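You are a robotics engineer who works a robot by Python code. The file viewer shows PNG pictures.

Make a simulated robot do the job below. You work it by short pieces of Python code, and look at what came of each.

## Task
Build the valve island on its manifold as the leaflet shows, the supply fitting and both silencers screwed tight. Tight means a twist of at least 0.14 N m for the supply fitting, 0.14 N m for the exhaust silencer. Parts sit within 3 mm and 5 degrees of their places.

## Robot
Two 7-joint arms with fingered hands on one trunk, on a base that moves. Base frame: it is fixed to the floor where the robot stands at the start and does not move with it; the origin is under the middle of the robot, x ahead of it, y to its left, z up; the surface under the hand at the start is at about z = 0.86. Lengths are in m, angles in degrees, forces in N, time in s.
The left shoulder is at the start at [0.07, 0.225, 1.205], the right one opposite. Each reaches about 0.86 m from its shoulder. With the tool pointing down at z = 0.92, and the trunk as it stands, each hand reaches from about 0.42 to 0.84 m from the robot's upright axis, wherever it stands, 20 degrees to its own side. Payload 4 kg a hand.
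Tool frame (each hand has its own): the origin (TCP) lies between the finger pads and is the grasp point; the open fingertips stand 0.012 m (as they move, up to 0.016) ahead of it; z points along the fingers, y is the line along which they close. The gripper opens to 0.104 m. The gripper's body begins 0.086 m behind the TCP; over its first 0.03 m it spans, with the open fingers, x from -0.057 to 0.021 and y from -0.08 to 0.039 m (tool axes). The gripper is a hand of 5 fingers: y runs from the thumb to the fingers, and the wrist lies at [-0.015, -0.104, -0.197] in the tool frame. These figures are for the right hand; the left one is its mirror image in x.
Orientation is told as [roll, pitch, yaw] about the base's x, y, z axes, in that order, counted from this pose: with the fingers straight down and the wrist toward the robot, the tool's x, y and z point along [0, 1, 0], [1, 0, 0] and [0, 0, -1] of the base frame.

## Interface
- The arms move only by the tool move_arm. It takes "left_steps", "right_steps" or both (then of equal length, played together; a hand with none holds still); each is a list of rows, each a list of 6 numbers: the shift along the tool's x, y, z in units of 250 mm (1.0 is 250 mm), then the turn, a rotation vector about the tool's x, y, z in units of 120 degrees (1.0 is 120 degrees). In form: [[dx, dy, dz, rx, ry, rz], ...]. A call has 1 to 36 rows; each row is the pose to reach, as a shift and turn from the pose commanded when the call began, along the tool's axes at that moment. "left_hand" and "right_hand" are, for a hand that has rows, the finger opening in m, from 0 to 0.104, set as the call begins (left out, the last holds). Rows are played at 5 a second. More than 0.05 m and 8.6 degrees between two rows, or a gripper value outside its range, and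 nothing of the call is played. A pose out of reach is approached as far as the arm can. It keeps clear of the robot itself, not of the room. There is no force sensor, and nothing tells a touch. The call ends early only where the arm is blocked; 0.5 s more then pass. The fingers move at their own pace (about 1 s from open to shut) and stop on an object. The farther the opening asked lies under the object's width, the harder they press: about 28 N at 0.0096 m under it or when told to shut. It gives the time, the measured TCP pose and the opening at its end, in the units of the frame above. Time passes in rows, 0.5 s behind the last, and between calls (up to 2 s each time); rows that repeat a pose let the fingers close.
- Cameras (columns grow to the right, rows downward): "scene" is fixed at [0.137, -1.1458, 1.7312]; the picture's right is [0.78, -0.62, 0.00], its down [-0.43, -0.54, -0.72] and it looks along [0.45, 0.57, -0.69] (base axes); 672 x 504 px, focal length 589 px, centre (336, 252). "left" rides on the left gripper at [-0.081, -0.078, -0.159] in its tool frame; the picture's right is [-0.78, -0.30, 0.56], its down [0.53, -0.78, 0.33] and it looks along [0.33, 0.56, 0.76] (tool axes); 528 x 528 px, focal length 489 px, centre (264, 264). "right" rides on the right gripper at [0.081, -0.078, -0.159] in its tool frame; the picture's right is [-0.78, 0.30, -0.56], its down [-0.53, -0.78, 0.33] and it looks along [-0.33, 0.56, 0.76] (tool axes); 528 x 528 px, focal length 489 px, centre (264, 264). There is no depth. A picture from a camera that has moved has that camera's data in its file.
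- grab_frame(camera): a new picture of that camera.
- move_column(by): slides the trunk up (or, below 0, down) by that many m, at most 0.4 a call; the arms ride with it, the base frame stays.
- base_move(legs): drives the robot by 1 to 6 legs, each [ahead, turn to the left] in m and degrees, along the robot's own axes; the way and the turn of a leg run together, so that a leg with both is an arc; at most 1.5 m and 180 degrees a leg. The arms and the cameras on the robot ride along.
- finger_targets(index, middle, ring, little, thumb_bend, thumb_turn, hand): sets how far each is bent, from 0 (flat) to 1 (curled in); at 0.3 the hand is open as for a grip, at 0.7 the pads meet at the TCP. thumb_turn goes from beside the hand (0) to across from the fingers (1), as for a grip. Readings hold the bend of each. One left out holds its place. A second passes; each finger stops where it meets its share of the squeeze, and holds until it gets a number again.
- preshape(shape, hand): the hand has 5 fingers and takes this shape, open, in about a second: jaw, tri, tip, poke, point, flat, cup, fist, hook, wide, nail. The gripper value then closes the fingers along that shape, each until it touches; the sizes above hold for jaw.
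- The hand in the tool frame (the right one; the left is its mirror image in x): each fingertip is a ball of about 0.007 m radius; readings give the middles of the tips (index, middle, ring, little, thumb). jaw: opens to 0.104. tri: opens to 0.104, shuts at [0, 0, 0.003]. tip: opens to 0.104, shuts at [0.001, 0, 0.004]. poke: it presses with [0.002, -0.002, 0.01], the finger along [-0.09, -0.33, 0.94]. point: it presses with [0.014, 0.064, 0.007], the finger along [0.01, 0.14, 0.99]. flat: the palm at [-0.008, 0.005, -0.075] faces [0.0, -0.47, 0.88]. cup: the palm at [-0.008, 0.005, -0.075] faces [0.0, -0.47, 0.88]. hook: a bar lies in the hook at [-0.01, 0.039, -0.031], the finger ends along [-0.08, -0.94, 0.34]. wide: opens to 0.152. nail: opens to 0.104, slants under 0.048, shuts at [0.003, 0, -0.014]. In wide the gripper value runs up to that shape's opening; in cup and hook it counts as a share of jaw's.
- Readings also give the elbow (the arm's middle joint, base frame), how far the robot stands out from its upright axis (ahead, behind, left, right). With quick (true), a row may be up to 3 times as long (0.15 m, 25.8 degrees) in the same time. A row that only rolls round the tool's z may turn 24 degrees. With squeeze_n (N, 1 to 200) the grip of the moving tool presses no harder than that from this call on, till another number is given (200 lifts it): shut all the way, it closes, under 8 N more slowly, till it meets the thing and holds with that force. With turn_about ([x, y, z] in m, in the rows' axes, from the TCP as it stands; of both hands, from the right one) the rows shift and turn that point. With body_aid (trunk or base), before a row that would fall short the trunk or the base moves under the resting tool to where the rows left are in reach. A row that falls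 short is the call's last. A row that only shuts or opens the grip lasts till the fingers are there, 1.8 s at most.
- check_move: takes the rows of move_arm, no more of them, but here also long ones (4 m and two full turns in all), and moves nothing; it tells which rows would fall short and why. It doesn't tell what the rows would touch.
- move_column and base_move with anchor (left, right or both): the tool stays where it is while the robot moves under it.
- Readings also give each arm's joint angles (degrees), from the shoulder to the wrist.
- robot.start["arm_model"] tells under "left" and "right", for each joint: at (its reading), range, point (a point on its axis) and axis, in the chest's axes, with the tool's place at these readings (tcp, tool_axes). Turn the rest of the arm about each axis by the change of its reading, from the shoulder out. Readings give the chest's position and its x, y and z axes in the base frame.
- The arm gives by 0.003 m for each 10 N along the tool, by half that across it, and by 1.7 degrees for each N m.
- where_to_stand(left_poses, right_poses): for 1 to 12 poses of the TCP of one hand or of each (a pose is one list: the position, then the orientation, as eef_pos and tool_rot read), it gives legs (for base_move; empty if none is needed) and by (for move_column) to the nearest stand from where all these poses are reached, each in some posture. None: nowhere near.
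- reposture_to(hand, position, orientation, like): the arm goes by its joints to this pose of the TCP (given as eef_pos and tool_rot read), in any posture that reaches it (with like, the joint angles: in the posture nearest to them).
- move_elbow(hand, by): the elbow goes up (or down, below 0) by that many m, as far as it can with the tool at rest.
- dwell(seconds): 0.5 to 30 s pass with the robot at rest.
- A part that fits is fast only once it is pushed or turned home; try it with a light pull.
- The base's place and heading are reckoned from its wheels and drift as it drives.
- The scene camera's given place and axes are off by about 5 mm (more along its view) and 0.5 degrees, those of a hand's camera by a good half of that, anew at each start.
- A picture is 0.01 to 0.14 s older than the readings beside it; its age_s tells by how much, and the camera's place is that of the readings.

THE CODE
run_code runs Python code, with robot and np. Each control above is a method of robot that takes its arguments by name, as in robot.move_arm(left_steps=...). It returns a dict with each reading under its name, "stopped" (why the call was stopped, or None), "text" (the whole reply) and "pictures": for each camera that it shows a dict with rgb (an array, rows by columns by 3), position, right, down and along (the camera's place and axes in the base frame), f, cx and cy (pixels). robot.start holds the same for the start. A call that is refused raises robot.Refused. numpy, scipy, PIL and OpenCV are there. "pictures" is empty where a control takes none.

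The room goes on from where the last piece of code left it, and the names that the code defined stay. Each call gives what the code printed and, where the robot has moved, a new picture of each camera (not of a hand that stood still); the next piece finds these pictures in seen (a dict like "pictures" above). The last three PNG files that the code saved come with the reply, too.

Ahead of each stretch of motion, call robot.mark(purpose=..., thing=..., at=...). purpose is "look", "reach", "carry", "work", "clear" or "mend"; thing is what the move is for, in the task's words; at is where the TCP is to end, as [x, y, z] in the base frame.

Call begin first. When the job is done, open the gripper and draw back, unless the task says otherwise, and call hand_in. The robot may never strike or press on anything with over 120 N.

Request:
begin()

```text
The code runs in /workdir/runs/start0.
t: 0.0
left_eef_pos: [0.4402, -0.0294, 1.1166]
left_tool_rot: [0.0, 0.0, 0.1]
left_finger_gap: 0.1036
left_shape: jaw
left_bend: [0.3, 0.3, 0.3, 0.3, 0.3, 0.97]
left_fingertips: [[-0.006, 0.0574, 0.0031], [0.0103, 0.0591, 0.0039], [0.0279, 0.0606, 0.0002], [0.043, 0.0567, -0.0195], [-0.0003, -0.0586, 0.0018]]
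left_joint angles: [114.3, 15.5, -91.9, 115.9, 76.7, -90.6, 100.6]
left_elbow: [0.3625, 0.2934, 1.3368]
right_eef_pos: [0.366, -0.4489, 1.2022]
right_tool_rot: [0.1, 0.0, 0.0]
right_finger_gap: 0.1035
right_shape: jaw
right_bend: [0.3, 0.3, 0.3, 0.3, 0.3, 0.97]
right_fingertips: [[0.0066, 0.0574, 0.0025], [-0.0111, 0.0589, 0.0041], [-0.0289, 0.0594, -0.0002], [-0.0427, 0.0567, -0.0186], [-0.0001, -0.0591, 0.002]]
right_joint angles: [64.7, 107.7, -31.6, 118.5, 102.5, -80.2, 18.7]
right_elbow: [-0.0046, -0.5458, 1.2633]
trunk travel left (down, up): [-0.7, 0.24]
robot x, y, heading: [-0.0012, 0.0017, 0.2]
stands out: [0.516, 0.27, 0.351, 0.613]
chest position: [-0.0001, -0.0006, 1.2053]
chest axes: [[1.0, 0.0, -0.0001], [0.0, 1.0, 0.0002], [0.0001, -0.0002, 1.0]]
at 0 s; pictures: scene, right, left
```

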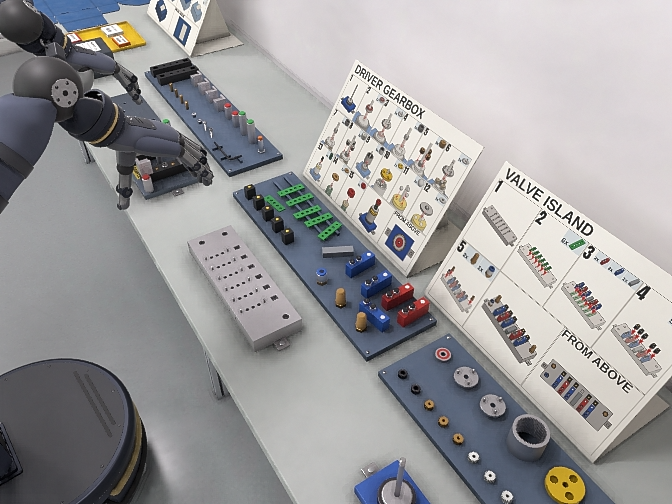

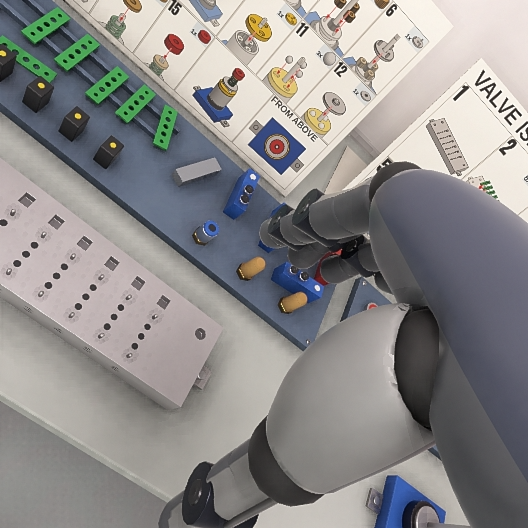

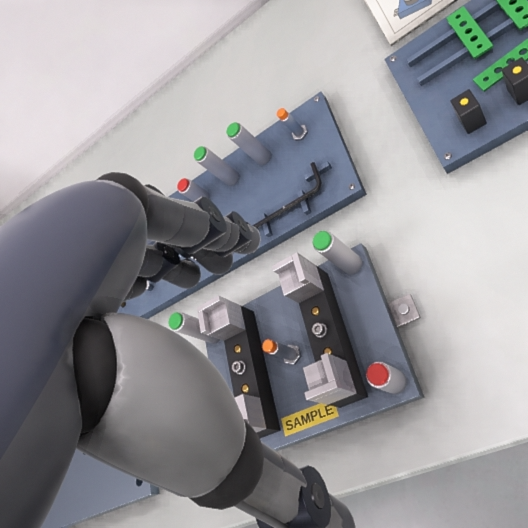

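```python
from PIL import Image
import os, json
print(os.getcwd(), os.listdir('.'))
print({k:(v if k not in('pictures',) else None) for k,v in robot.start.items()})
P=robot.start['pictures']
for k,p in P.items(): print(k,{a:b for a,b in p.items() if a!='rgb'})
def crop(p,box,s,name):
    im=Image.fromarray(p['rgb'] if isinstance(p,dict) else p).crop(box); im=im.resize((int(im.width*s),int(im.height*s)),Image.LANCZOS); im.save(name)
crop(P['scene'],(420,150,672,470),4,'a.png')
crop(P['scene'],(180,160,450,380),5,'b.png')
crop(P['right'],(0,0,350,420),3,'c.png')
```

```text
/workdir/runs/start0 ['now.json', '.link', '.new', '.mark', '.shown', 'printed.txt', 'pics']
{'stopped': None, 'text': 't: 0.0\nleft_eef_pos: [0.4402, -0.0294, 1.1166]\nleft_tool_rot: [0.0, 0.0, 0.1]\nleft_finger_gap: 0.1036\nleft_shape: jaw\nleft_bend: [0.3, 0.3, 0.3, 0.3, 0.3, 0.97]\nleft_fingertips: [[-0.006, 0.0574, 0.0031], [0.0103, 0.0591, 0.0039], [0.0279, 0.0606, 0.0002], [0.043, 0.0567, -0.0195], [-0.0003, -0.0586, 0.0018]]\nleft_joint angles: [114.3, 15.5, -91.9, 115.9, 76.7, -90.6, 100.6]\nleft_elbow: [0.3625, 0.2934, 1.3368]\nright_eef_pos: [0.366, -0.4489, 1.2022]\nright_tool_rot: [0.1, 0.0, 0.0]\nright_finger_gap: 0.1035\nright_shape: jaw\nright_bend: [0.3, 0.3, 0.3, 0.3, 0.3, 0.97]\nright_fingertips: [[0.0066, 0.0574, 0.0025], [-0.0111, 0.0589, 0.0041], [-0.0289, 0.0594, -0.0002], [-0.0427, 0.0567, -0.0186], [-0.0001, -0.0591, 0.002]]\nright_joint angles: [64.7, 107.7, -31.6, 118.5, 102.5, -80.2, 18.7]\nright_elbow: [-0.0046, -0.5458, 1.2633]\ntrunk travel left (down, up): [-0.7, 0.24]\nrobot x, y, heading: [-0.0012, 0.0017, 0.2]\nstands out: [0.516, 0.27, 0.351, 0.613]\nchest position: [-0.0001, -0.0006, 1.2053]\nchest axes: [[1.0, 0.0, -0.0001], [0.0, 1.0, 0.0002], [0.0001, -0.0002, 1.0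]]', 't': 0.0, 'left_eef_pos': [0.4402, -0.0294, 1.1166], 'left_tool_rot': [0.0, 0.0, 0.1], 'left_finger_gap': 0.1036, 'left_shape': 'jaw', 'left_bend': [0.3, 0.3, 0.3, 0.3, 0.3, 0.97], 'left_fingertips': [[-0.006, 0.0574, 0.0031], [0.0103, 0.0591, 0.0039], [0.0279, 0.0606, 0.0002], [0.043, 0.0567, -0.0195], [-0.0003, -0.0586, 0.0018]], 'left_joint angles': [114.3, 15.5, -91.9, 115.9, 76.7, -90.6, 100.6], 'left_elbow': [0.3625, 0.2934, 1.3368], 'right_eef_pos': [0.366, -0.4489, 1.2022], 'right_tool_rot': [0.1, 0.0, 0.0], 'right_finger_gap': 0.1035, 'right_shape': 'jaw', 'right_bend': [0.3, 0.3, 0.3, 0.3, 0.3, 0.97], 'right_fingertips': [[0.0066, 0.0574, 0.0025], [-0.0111, 0.0589, 0.0041], [-0.0289, 0.0594, -0.0002], [-0.0427, 0.0567, -0.0186], [-0.0001, -0.0591, 0.002]], 'right_joint angles': [64.7, 107.7, -31.6, 118.5, 102.5, -80.2, 18.7], 'right_elbow': [-0.0046, -0.5458, 1.2633], 'trunk travel left (down, up)': [-0.7, 0.24], 'robot x, y, heading': [-0.0012, 0.0017, 0.2], 'stands out': [0.516, 0.27, 0.351, 0.613], 'chest position': [-0.0001, -0.0006, 1.2053], 'chest axes': [[1.0, 0.0, -0.0001], [0.0, 1.0, 0.0002], [0.0001, -0.0002, 1.0]], 'pictures': None, 'arm_model': {'left': {'at': [114.28, 15.51, -91.88, 115.92, 76.68, -90.65, 100.63], 'range': [[-66.0, 170.0], [-23.0, 147.0], [-147.0, 147.0], [2.0, 144.0], [-164.0, 164.0], [-115.0, 115.0], [-172.0, 172.0]], 'point': [[0.0698, 0.1552, 0.0], [0.0698, 0.2252, 0.0], [0.1568, 0.2517, 0.0393], [0.3648, 0.2942, 0.1324], [0.3677, 0.1931, 0.1302], [0.3355, -0.0142, 0.1089], [0.3686, -0.0141, 0.065]], 'axis': [[0.0, -1.0, 0.0002], [-0.4113, 0.0002, 0.9115], [-0.8783, -0.2674, -0.3962], [0.4031, 0.0314, -0.9146], [0.1526, 0.9831, 0.1011], [-0.7852, 0.1827, -0.5917], [-0.6018, -0.0002, 0.7986]], 'slides': [False, False, False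, False, False, False, False], 'tcp': [0.44, -0.0292, -0.0883], 'tool_axes': [[-0.0015, 1.0, -0.0009], [1.0, 0.0015, 0.0], [0.0, -0.0009, -1.0]]}, 'right': {'at': [64.68, 107.67, -31.62, 118.54, 102.51, -80.25, 18.67], 'range': [[-66.0, 170.0], [-23.0, 147.0], [-147.0, 147.0], [2.0, 144.0], [-164.0, 164.0], [-115.0, 115.0], [-172.0, 172.0]], 'point': [[0.0698, -0.1548, 0.0001], [0.0698, -0.2248, 0.0001], [0.0427, -0.3191, 0.013], [-0.0044, -0.5424, 0.0541], [0.0827, -0.5293, 0.104], [0.2613, -0.4628, 0.194], [0.2944, -0.4628, 0.1501]], 'axis': [[0.0, -1.0, 0.0002], [-0.4275, -0.0002, -0.904], [-0.2743, -0.9528, 0.1299], [-0.5095, 0.2586, 0.8207], [0.8475, 0.3156, 0.4267], [0.2556, -0.9473, 0.1931], [0.602, -0.0004, -0.7985]], 'slides': [False, False, False, False, False, False, False], 'tcp': [0.3658, -0.4479, -0.0033], 'tool_axes': [[0.0001, 1.0, -0.0004], [1.0, -0.0001, 0.0002], [0.0002, -0.0004, -1.0]]}}}
scene {'position': array([ 0.137 , -1.1458,  1.7312]), 'right': array([ 0.7828, -0.6223,  0.    ]), 'down': array([-0.4286, -0.5392, -0.725 ]), 'along': array([ 0.4511,  0.5675, -0.6888]), 'f': 589.1, 'cx': 336.0, 'cy': 252.0, 'age_s': 0.065}
right {'position': array([ 0.288 , -0.3679,  1.3612]), 'right': array([ 0.296 , -0.7767,  0.5559]), 'down': array([-0.7767, -0.5345, -0.3332]), 'along': array([ 0.5559, -0.3332, -0.7616]), 'f': 489.2, 'cx': 264.0, 'cy': 264.0, 'age_s': 0.081}
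left {'position': array([ 0.3613, -0.1106,  1.2751]), 'right': array([-0.2953, -0.7772, -0.5558]), 'down': array([-0.7782,  0.5331, -0.332 ]), 'along': array([ 0.5544,  0.3345, -0.7621]), 'f': 489.2, 'cx': 264.0, 'cy': 264.0, 'age_s': 0.062}
at 0 s; pictures: a.png, b.png, c.png
```

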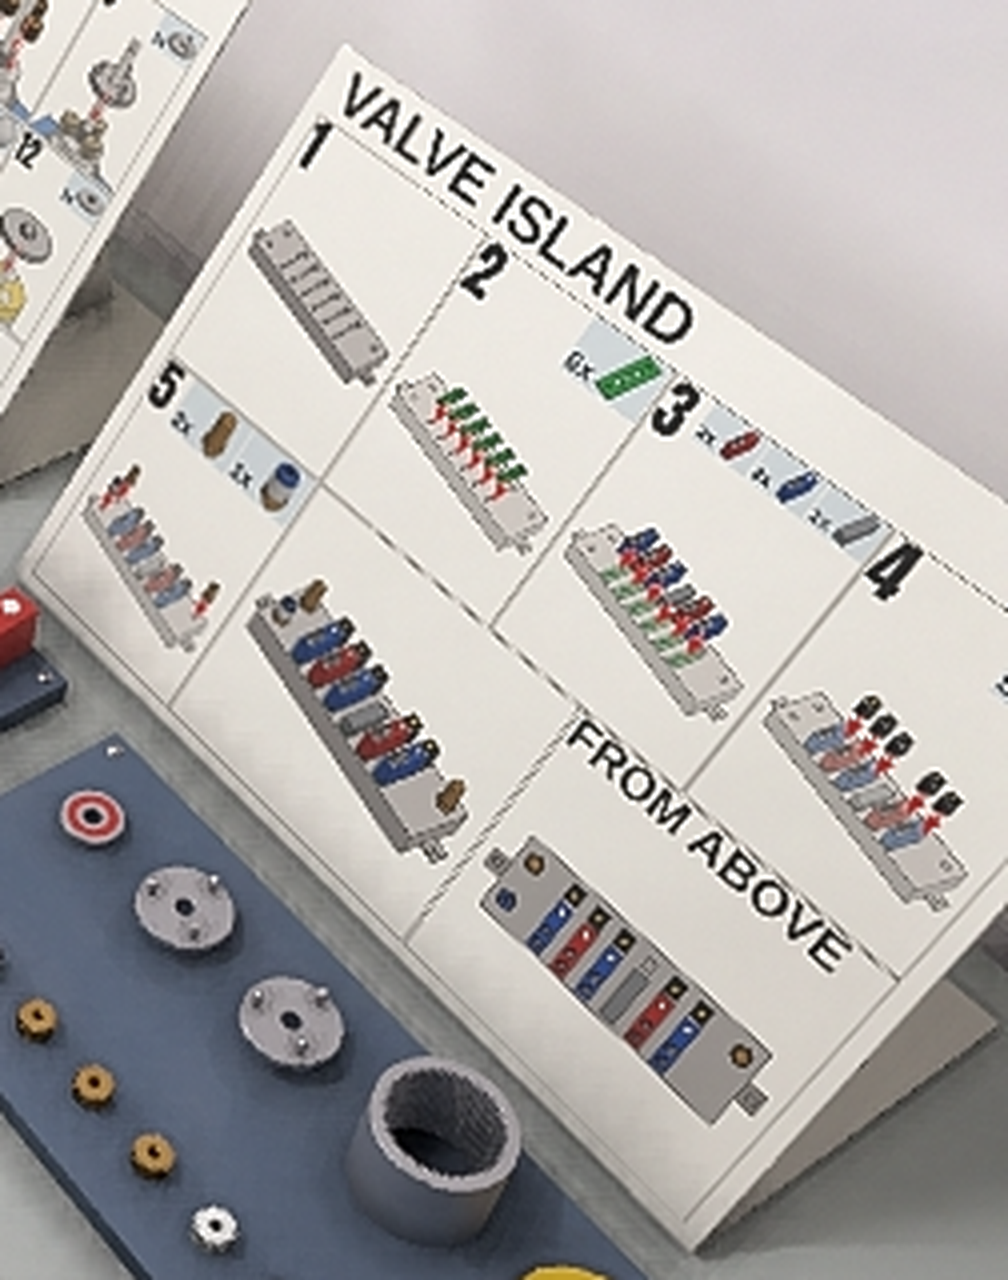

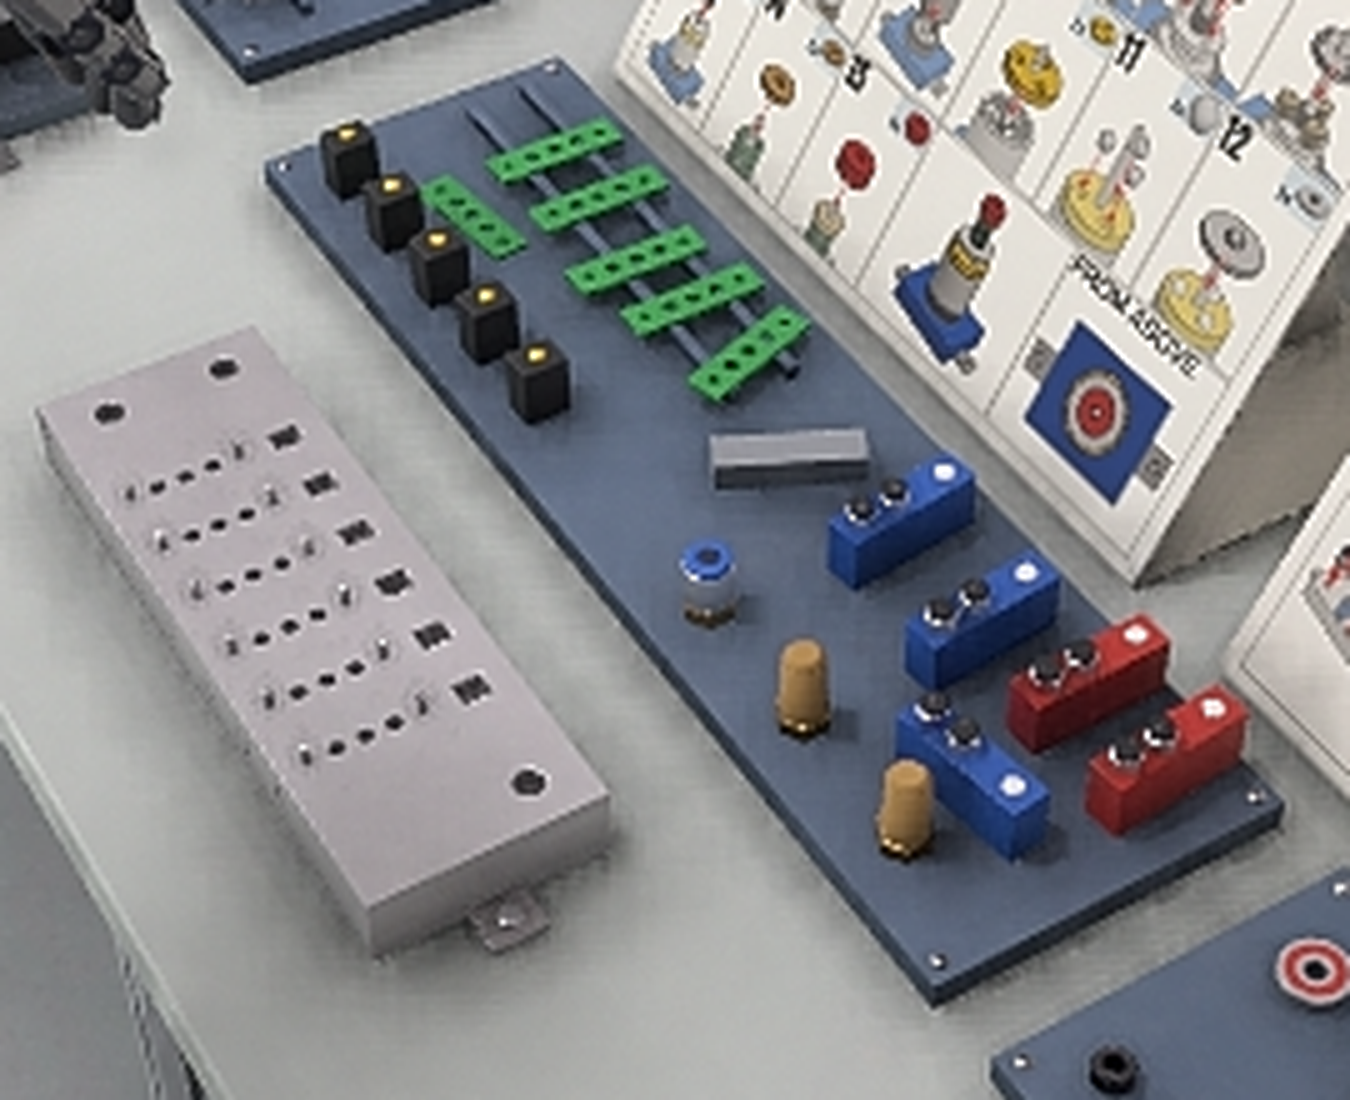

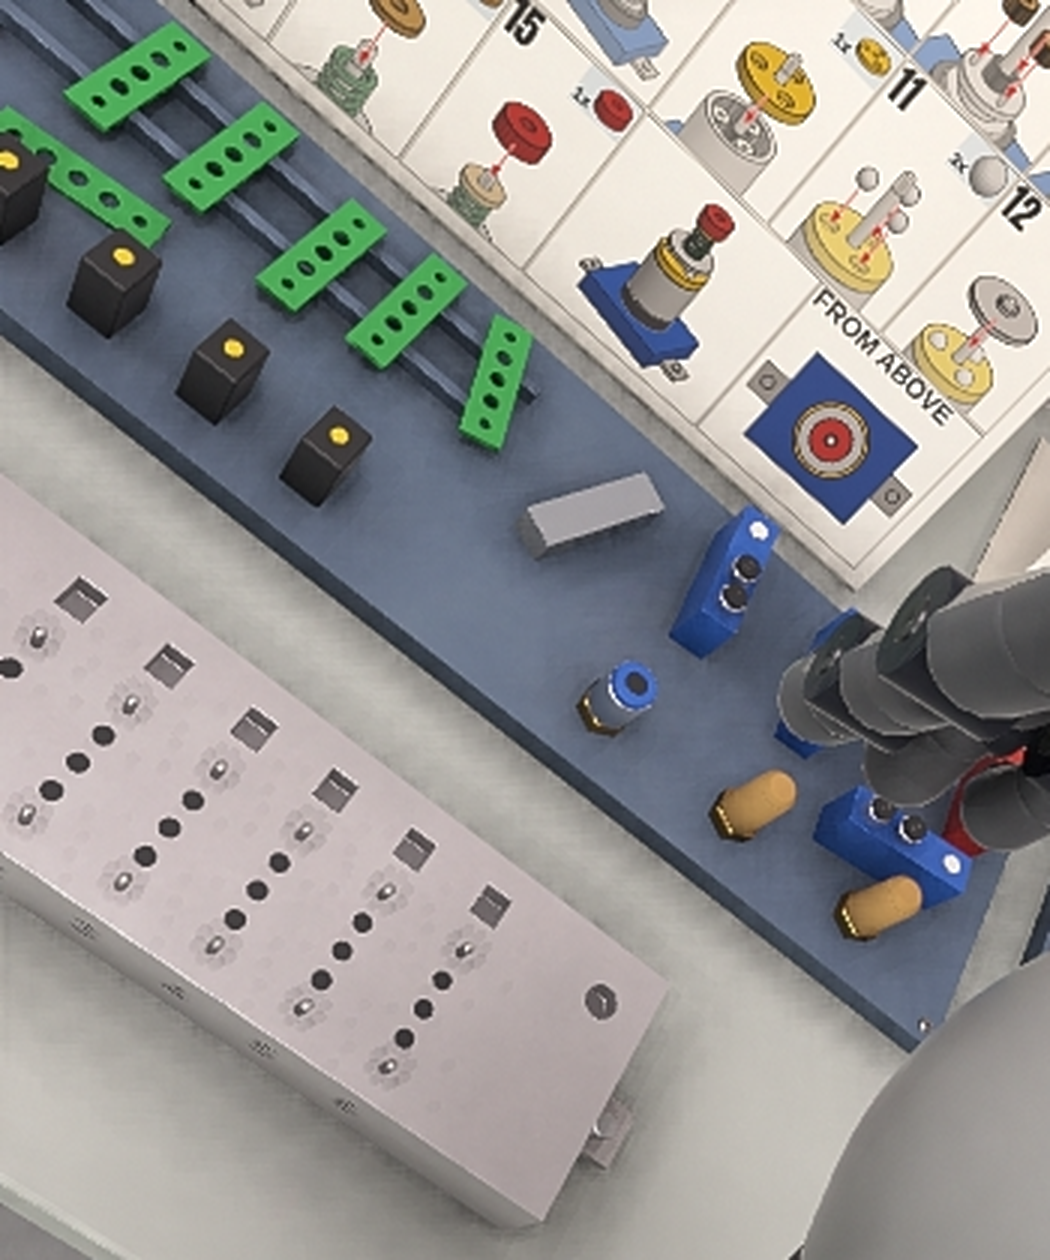

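```python
import cv2
from scipy.spatial.transform import Rotation as Rot
def ray(p,u,v):
    d=p['along']+p['right']*(u-p['cx'])/p['f']+p['down']*(v-p['cy'])/p['f']
    return np.array(p['position']),d/np.linalg.norm(d)
def proj(p,X):
    d=np.asarray(X,float)-p['position']; z=d@p['along']
    return np.stack([p['cx']+p['f']*(d@p['right'])/z,p['cy']+p['f']*(d@p['down'])/z],-1)
def onz(p,u,v,z):
    o,d=ray(p,u,v); return o+d*(z-o[2])/d[2]
def tri(obs):
    A=np.zeros((3,3));b=np.zeros(3)
    for p,u,v in obs:
        o,d=ray(p,u,v);M=np.eye(3)-np.outer(d,d);A+=M;b+=M@o
    X=np.linalg.solve(A,b)
    return X,[np.round(proj(p,X)-[u,v],1) for p,u,v in obs]
np.set_printoptions(precision=4,suppress=True,linewidth=160)
S0,R0,L0=P['scene'],P['right'],P['left']
s=lambda x,y:(S0,180+x/5,160+y/5)
r=lambda x,y:(R0,x/3,y/3)
for n,o in dict(port=[s(529,782),r(600,1002)],cornerFR=[s(608,796),r(668,986)],cornerNR=[s(370,908),r(542,1220)],coil5=[s(537,355),r(339,436)],coil4=[s(487,295),r(233,348)],coil3=[s(438,239),r(123,257)],bluew=[s(944,471),r(758,530)],blue3=[s(1013,786),r(951,863)],screw=[s(938,961),r(923,1025)],fit=[s(707,556),r(636,684)],g5=[s(750,351),r(497,380)]).items():
    print(n,*tri(o))
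fr=[robot.grab_frame(camera='scene')['pictures']['scene']['rgb'].astype(float) for i in range(4)]
print([np.abs(fr[0]-f).mean() for f in fr], np.abs(fr[0]-S0['rgb']).mean())
src=np.float32([[420+345/4,150+45/4],[420+20/4,150+578/4],[420+695/4,150+1252/4],[420+965/4,150+1000/4]])
avg=np.mean(fr,0)
# rectification by inner grid points
src=np.float32([[420+325/4,150+118/4],[420+893/4,150+535/4],[420+405/4,150+945/4],[420+170/4,150+706/4]])
crop(avg.astype(np.uint8),(520,320,630,440),10,'a.png')
crop(avg.astype(np.uint8),(430,230,560,380),8,'b.png')
crop(avg.astype(np.uint8),(550,230,672,390),8,'c.png')
```

```text
port [ 0.5051 -0.5321  0.8915] [array([-0.3,  0.3]), array([ 0.4, -0.6])]
cornerFR [ 0.5251 -0.5548  0.8902] [array([-0.2,  0.2]), array([ 0.2, -0.3])]
cornerNR [ 0.427  -0.5442  0.8906] [array([-0.6,  0.5]), array([ 0.7, -1.1])]
coil5 [ 0.6391 -0.3484  0.9028] [array([-0.,  0.]), array([-0. ,  0.1])]
coil4 [ 0.6448 -0.3025  0.9024] [array([-0.1,  0.1]), array([ 0.1, -0.1])]
coil3 [ 0.6496 -0.2571  0.9024] [array([-0.,  0.]), array([0., 0.])]
bluew [ 0.7288 -0.509   0.9021] [array([ 0.1, -0.2]), array([-0.2,  0.4])]
blue3 [ 0.6394 -0.6513  0.9023] [array([ 0.1, -0.2]), array([-0.2,  0.4])]
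screw [ 0.5807 -0.6786  0.8736] [array([-0. ,  0.1]), array([-0.,  0.])]
fit [ 0.6221 -0.4893  0.9039] [array([-0.,  0.]), array([-0.,  0.])]
g5 [ 0.7257 -0.3845  0.8829] [array([ 0.1, -0.1]), array([-0.1,  0.4])]
[np.float64(0.0), np.float64(0.8129202491181657), np.float64(0.8135333994708994), np.float64(0.8145244787729907)] 0.8246773825270849
at 0 s; pictures: a.png, b.png, c.png
```

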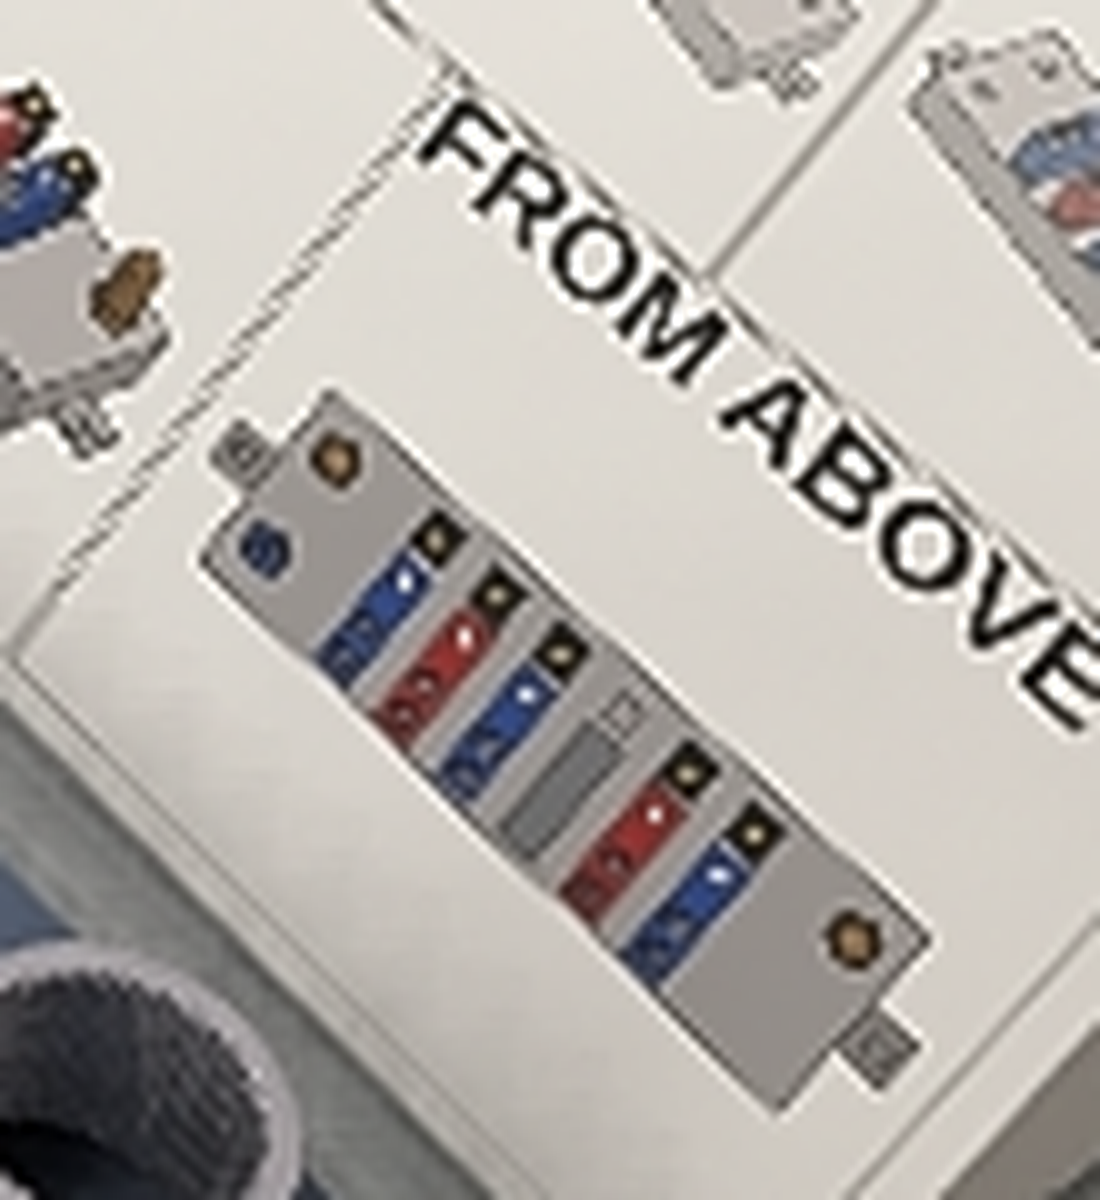

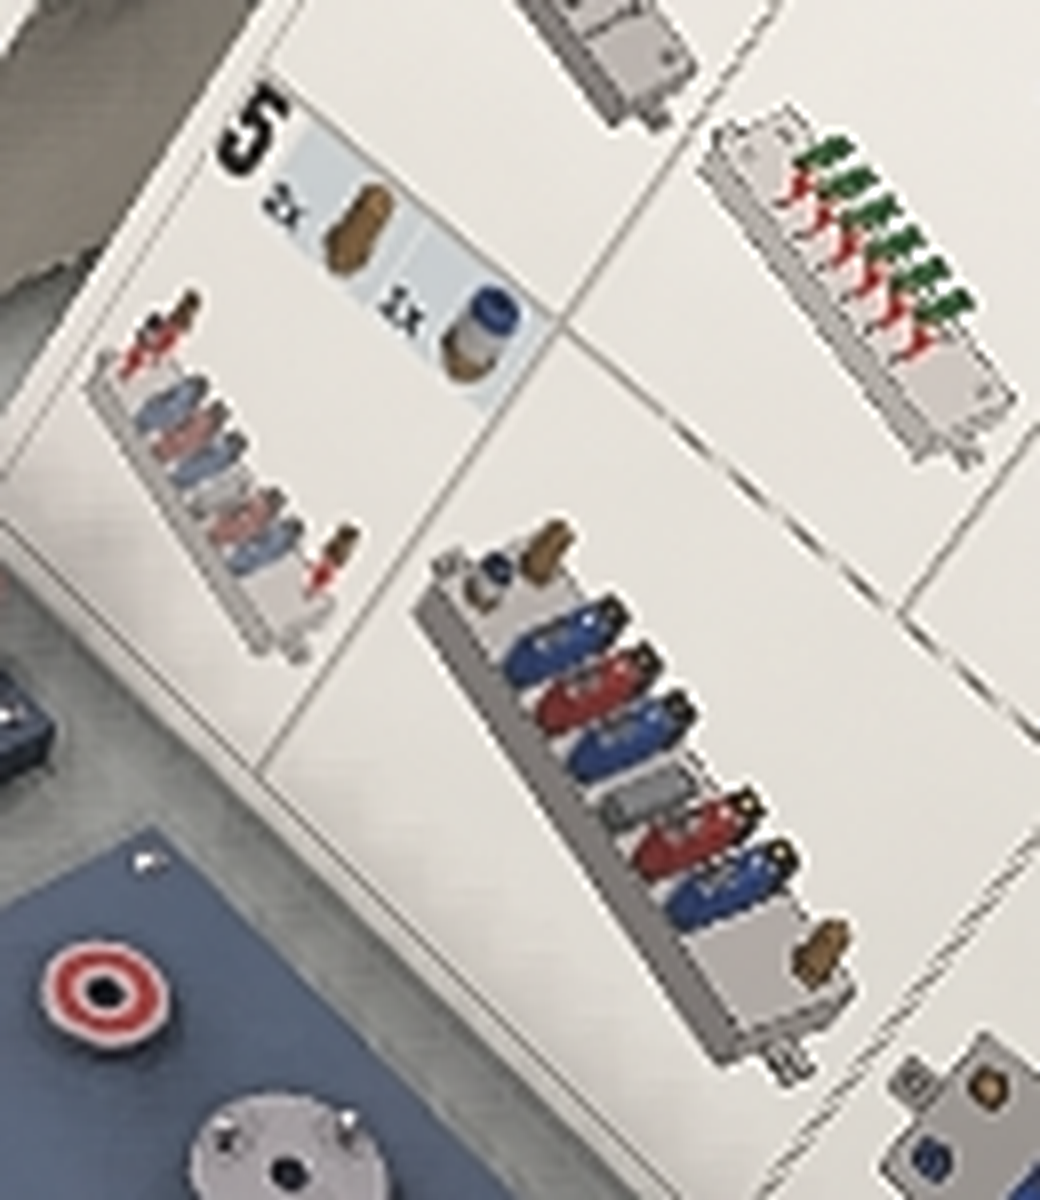

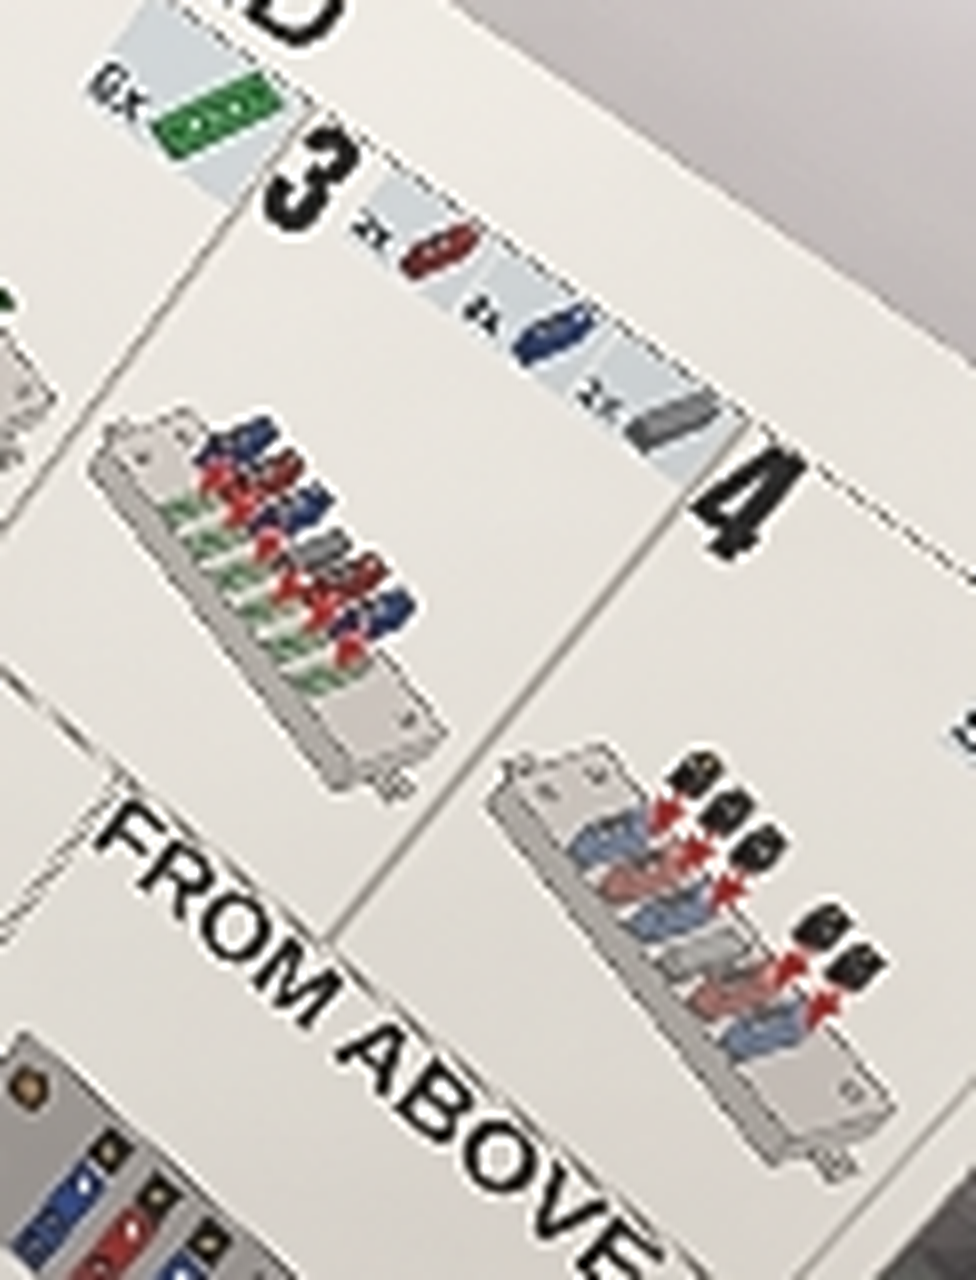

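```python
from PIL import ImageDraw
def ortho(p,c,w,h,z,res=0.0004,ang=0,grid=0.02,name=None,marks=None):
    # image up = +x' , image right = -y'  (x' rotated by ang)
    a=np.radians(ang);ex=np.array([np.cos(a),np.sin(a),0]);ey=np.array([-np.sin(a),np.cos(a),0])
    W=int(w/res);H=int(h/res)
    jj,ii=np.meshgrid(np.arange(W),np.arange(H))
    X=np.array([c[0],c[1],z])+((H/2-ii)*res)[...,None]*ex+((W/2-jj)*res)[...,None]*ey
    uv=proj(p,X).astype(np.float32)-0.5
    im=cv2.remap(p['rgb'],uv[...,0],uv[...,1],cv2.INTER_CUBIC)
    im=Image.fromarray(im);d=ImageDraw.Draw(im,'RGBA')
    if grid:
        o0=np.array([c[0],c[1],0]) if ang==0 else np.zeros(3)
        for k in np.arange(np.ceil((o0[0]-h/2)/grid),np.floor((o0[0]+h/2)/grid)+1):
            y=H/2-(k*grid-o0[0])/res; d.line([0,y,W,y],fill=(255,255,0,70)); d.text((2,y),'%.3f'%(k*grid),fill=(255,0,0))
        for k in np.arange(np.ceil((o0[1]-w/2)/grid),np.floor((o0[1]+w/2)/grid)+1):
            x=W/2-(k*grid-o0[1])/res; d.line([x,0,x,H],fill=(255,255,0,70)); d.text((x,2),'%.3f'%(k*grid),fill=(255,0,0))
    if marks is not None:
        for m in marks:
            q=np.array([m[0]-c[0],m[1]-c[1],0]);x=W/2-q@ey/res;y=H/2-q@ex/res
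            d.line([x-6,y,x+6,y],fill=(255,0,255));d.line([x,y-6,x,y+6],fill=(255,0,255))
    if name: im.save(name)
    return im
ortho(R0,(0.61,-0.42),0.64,0.42,0.8905,name='a.png',res=0.00045)
ortho(S0,(0.61,-0.42),0.64,0.42,0.8905,name='b.png',res=0.00045)
ortho(L0,(0.68,-0.22),0.3,0.3,0.8825,name='c.png',res=0.0003)
```

```text
at 0 s; pictures: a.png, b.png, c.png
```

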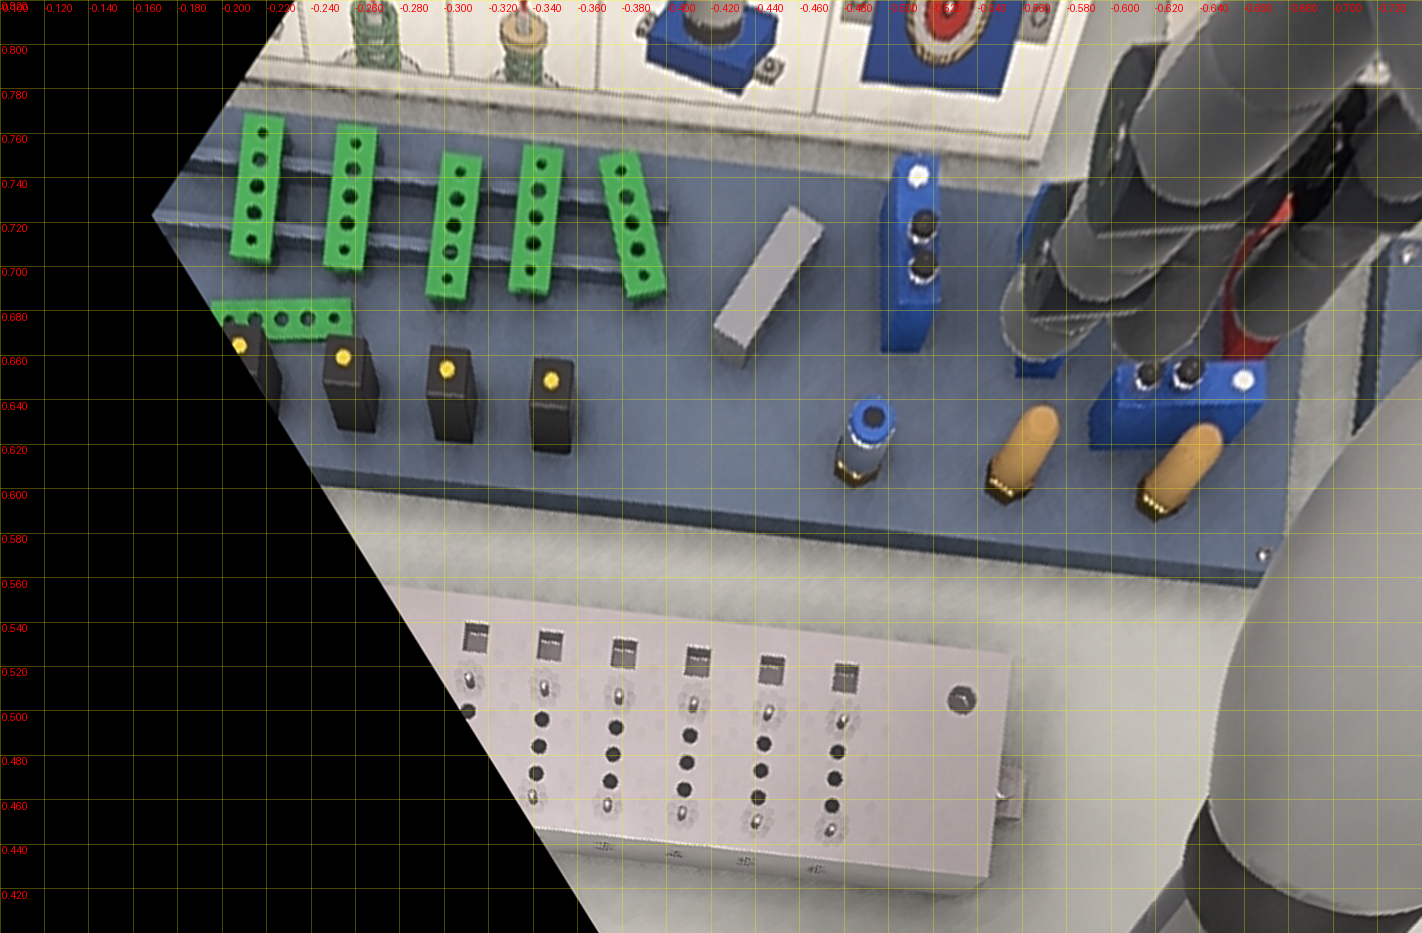

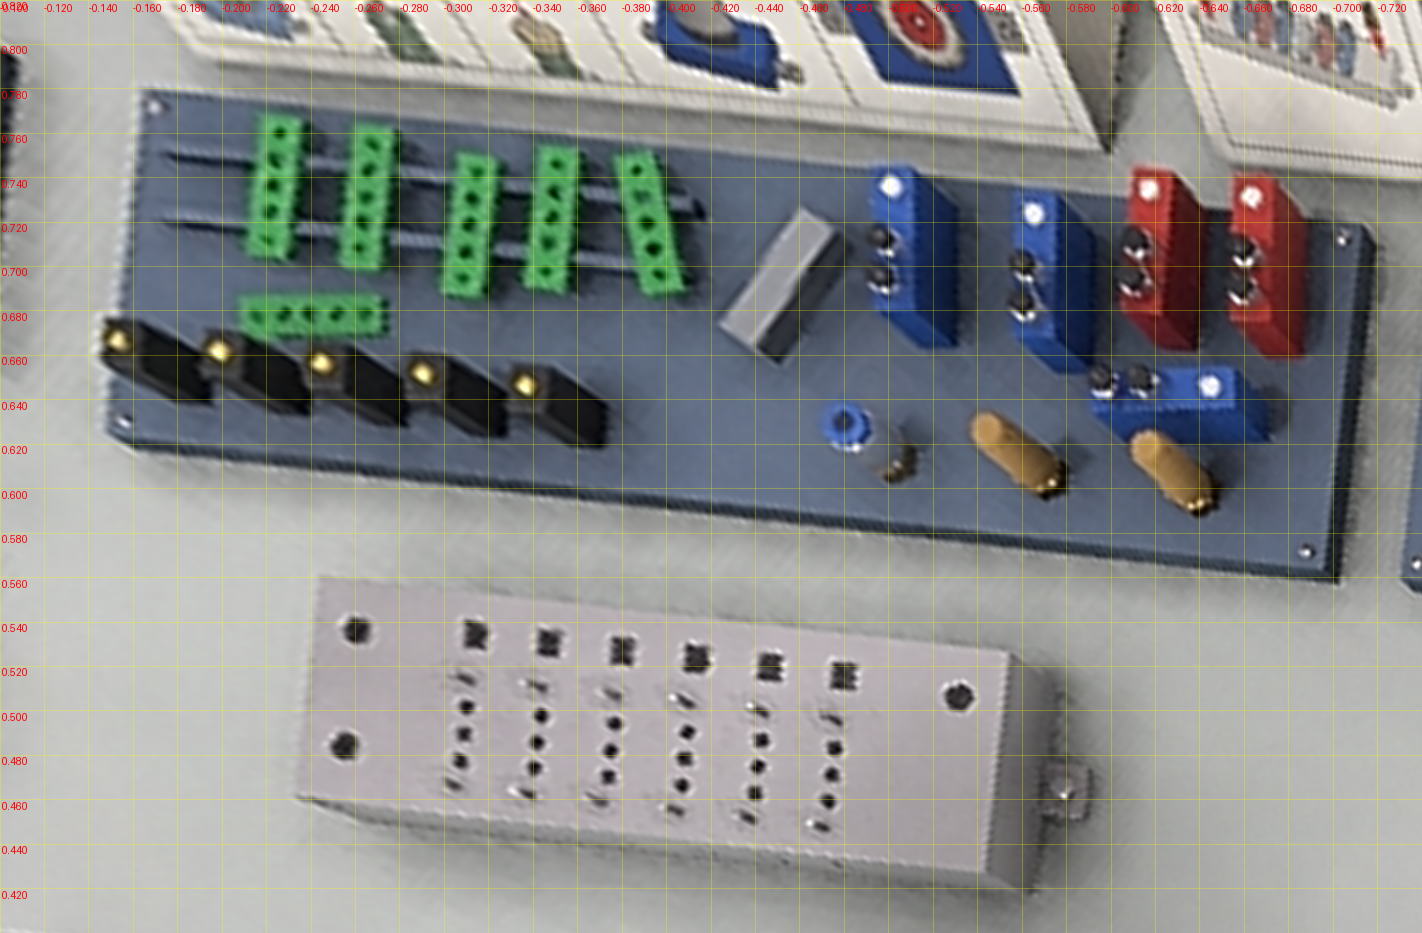

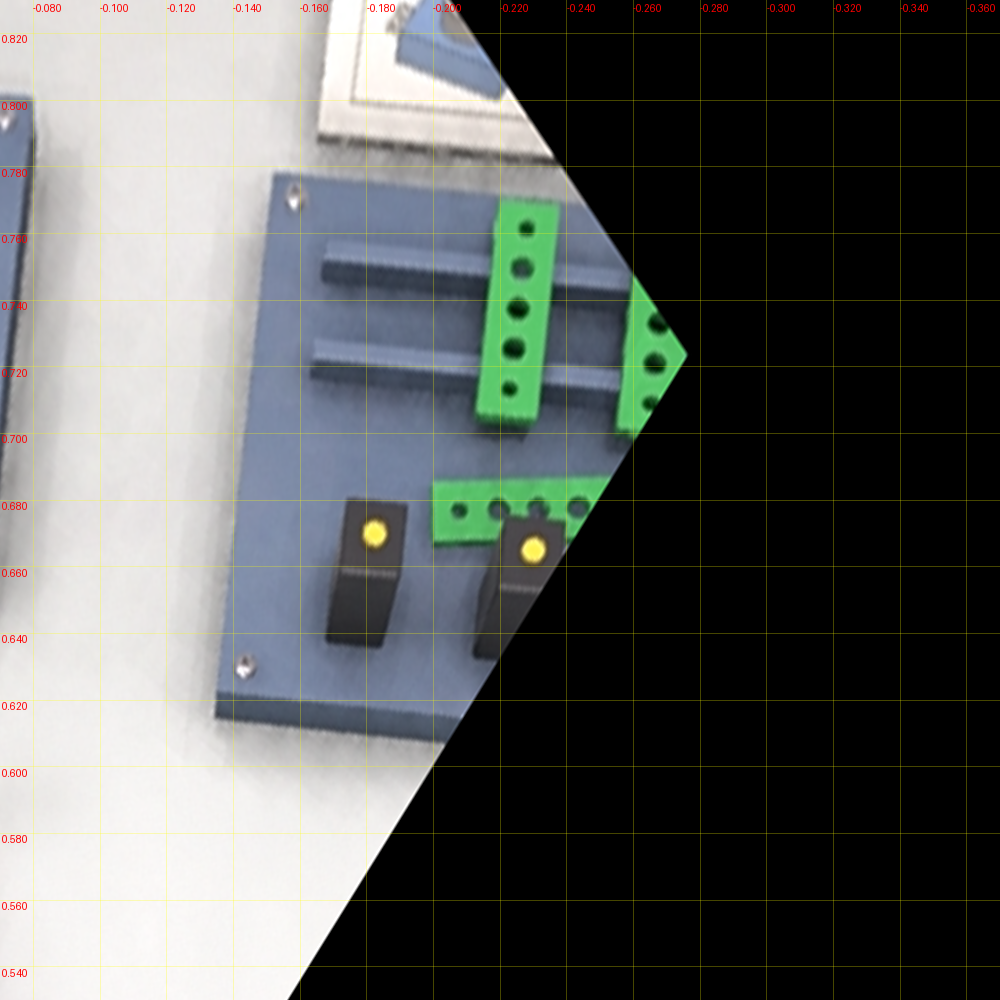

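```python
for uv in [(145,245),(215,375),(290,500),(88,145)]: print('edge',onz(S0,*uv,0.86))
for uv in [(218,398),(88,162)]: print('leg foot',onz(S0,*uv,0.0))
for uv in [(146,440),(120,385),(70,360),(20,365)]: print('base',onz(S0,*uv,0.25),onz(S0,*uv,0.3))
print('leaflet bottom',onz(S0,303,176,0.86),onz(S0,408,277,0.86),onz(S0,425,293,0.86),onz(S0,594,463,0.86))
print('valve leaflet top-left',tri([(S0,506.3,161.3),(R0,480,58)]))
print('gear leaflet top-right',tri([(S0,484,147),(R0,455,18)]))
def T(*a): return [list(map(float,x)) for x in a]
L=T([0.737,-0.225,0.88,0,0,-96],[0.72,-0.39,0.88,0,0,-80],[0.49,-0.31,0.89,0,0,-96],[0.47,-0.48,0.89,0,0,-96],[0.685,-0.234,0.87,0,0,0],[0.655,-0.166,0.89,0,0,-96])
Rr=T([0.70,-0.66,0.89,0,0,84],[0.70,-0.66,0.89,0,0,-6],[0.49,-0.31,0.91,0,0,84],[0.49,-0.31,0.91,0,0,-6],[0.47,-0.48,0.91,0,0,84],[0.47,-0.48,0.91,0,0,-6],[0.64,-0.63,0.89,0,0,90])
print(robot.where_to_stand(left_poses=L,right_poses=Rr)['text'])
print(robot.where_to_stand(right_poses=Rr)['text'])
print(robot.where_to_stand(left_poses=L)['text'])
crop(S0,(0,0,260,260),4.5,'a.png')
crop(S0,(0,250,300,504),3.5,'b.png')
```

```text
edge [ 0.3962 -0.1523  0.86  ]
edge [ 0.3452 -0.5415  0.86  ]
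edge [ 0.3207 -0.8048  0.86  ]
edge [0.4488 0.3045 0.86  ]
leg foot [ 0.5119 -0.0325  0.    ]
leg foot [0.6972 1.5852 0.    ]
base [ 0.2366 -0.1862  0.25  ] [ 0.2332 -0.2186  0.3   ]
base [0.254  0.0252 0.25  ] [ 0.25   -0.0143  0.3   ]
base [0.1714 0.2055 0.25  ] [0.1702 0.1599 0.3   ]
base [0.0457 0.2817 0.25  ] [0.0488 0.2336 0.3   ]
leaflet bottom [ 0.814  -0.1624  0.86  ] [ 0.777  -0.5785  0.86  ] [ 0.7728 -0.632   0.86  ] [ 0.7252 -1.0523  0.86  ]
valve leaflet top-left (array([ 0.9201, -0.65  ,  1.1252]), [array([ 0.2, -0.9]), array([-0.8,  1.4])])
gear leaflet top-right (array([ 0.927 , -0.5921,  1.1281]), [array([ 0.6, -3.4]), array([-2.8,  5.4])])
legs: [[0.0, -51.3], [0.4802, 0.0], [0.0, 51.3]]
by: 0.2
legs: [[0.0, -45.0], [0.4243, 0.0], [0.0, 45.0]]
by: 0.2
legs: [[0.0, -45.0], [0.3182, 0.0], [0.0, 45.0]]
by: 0.0
at 0 s; pictures: scene, a.png, b.png
```

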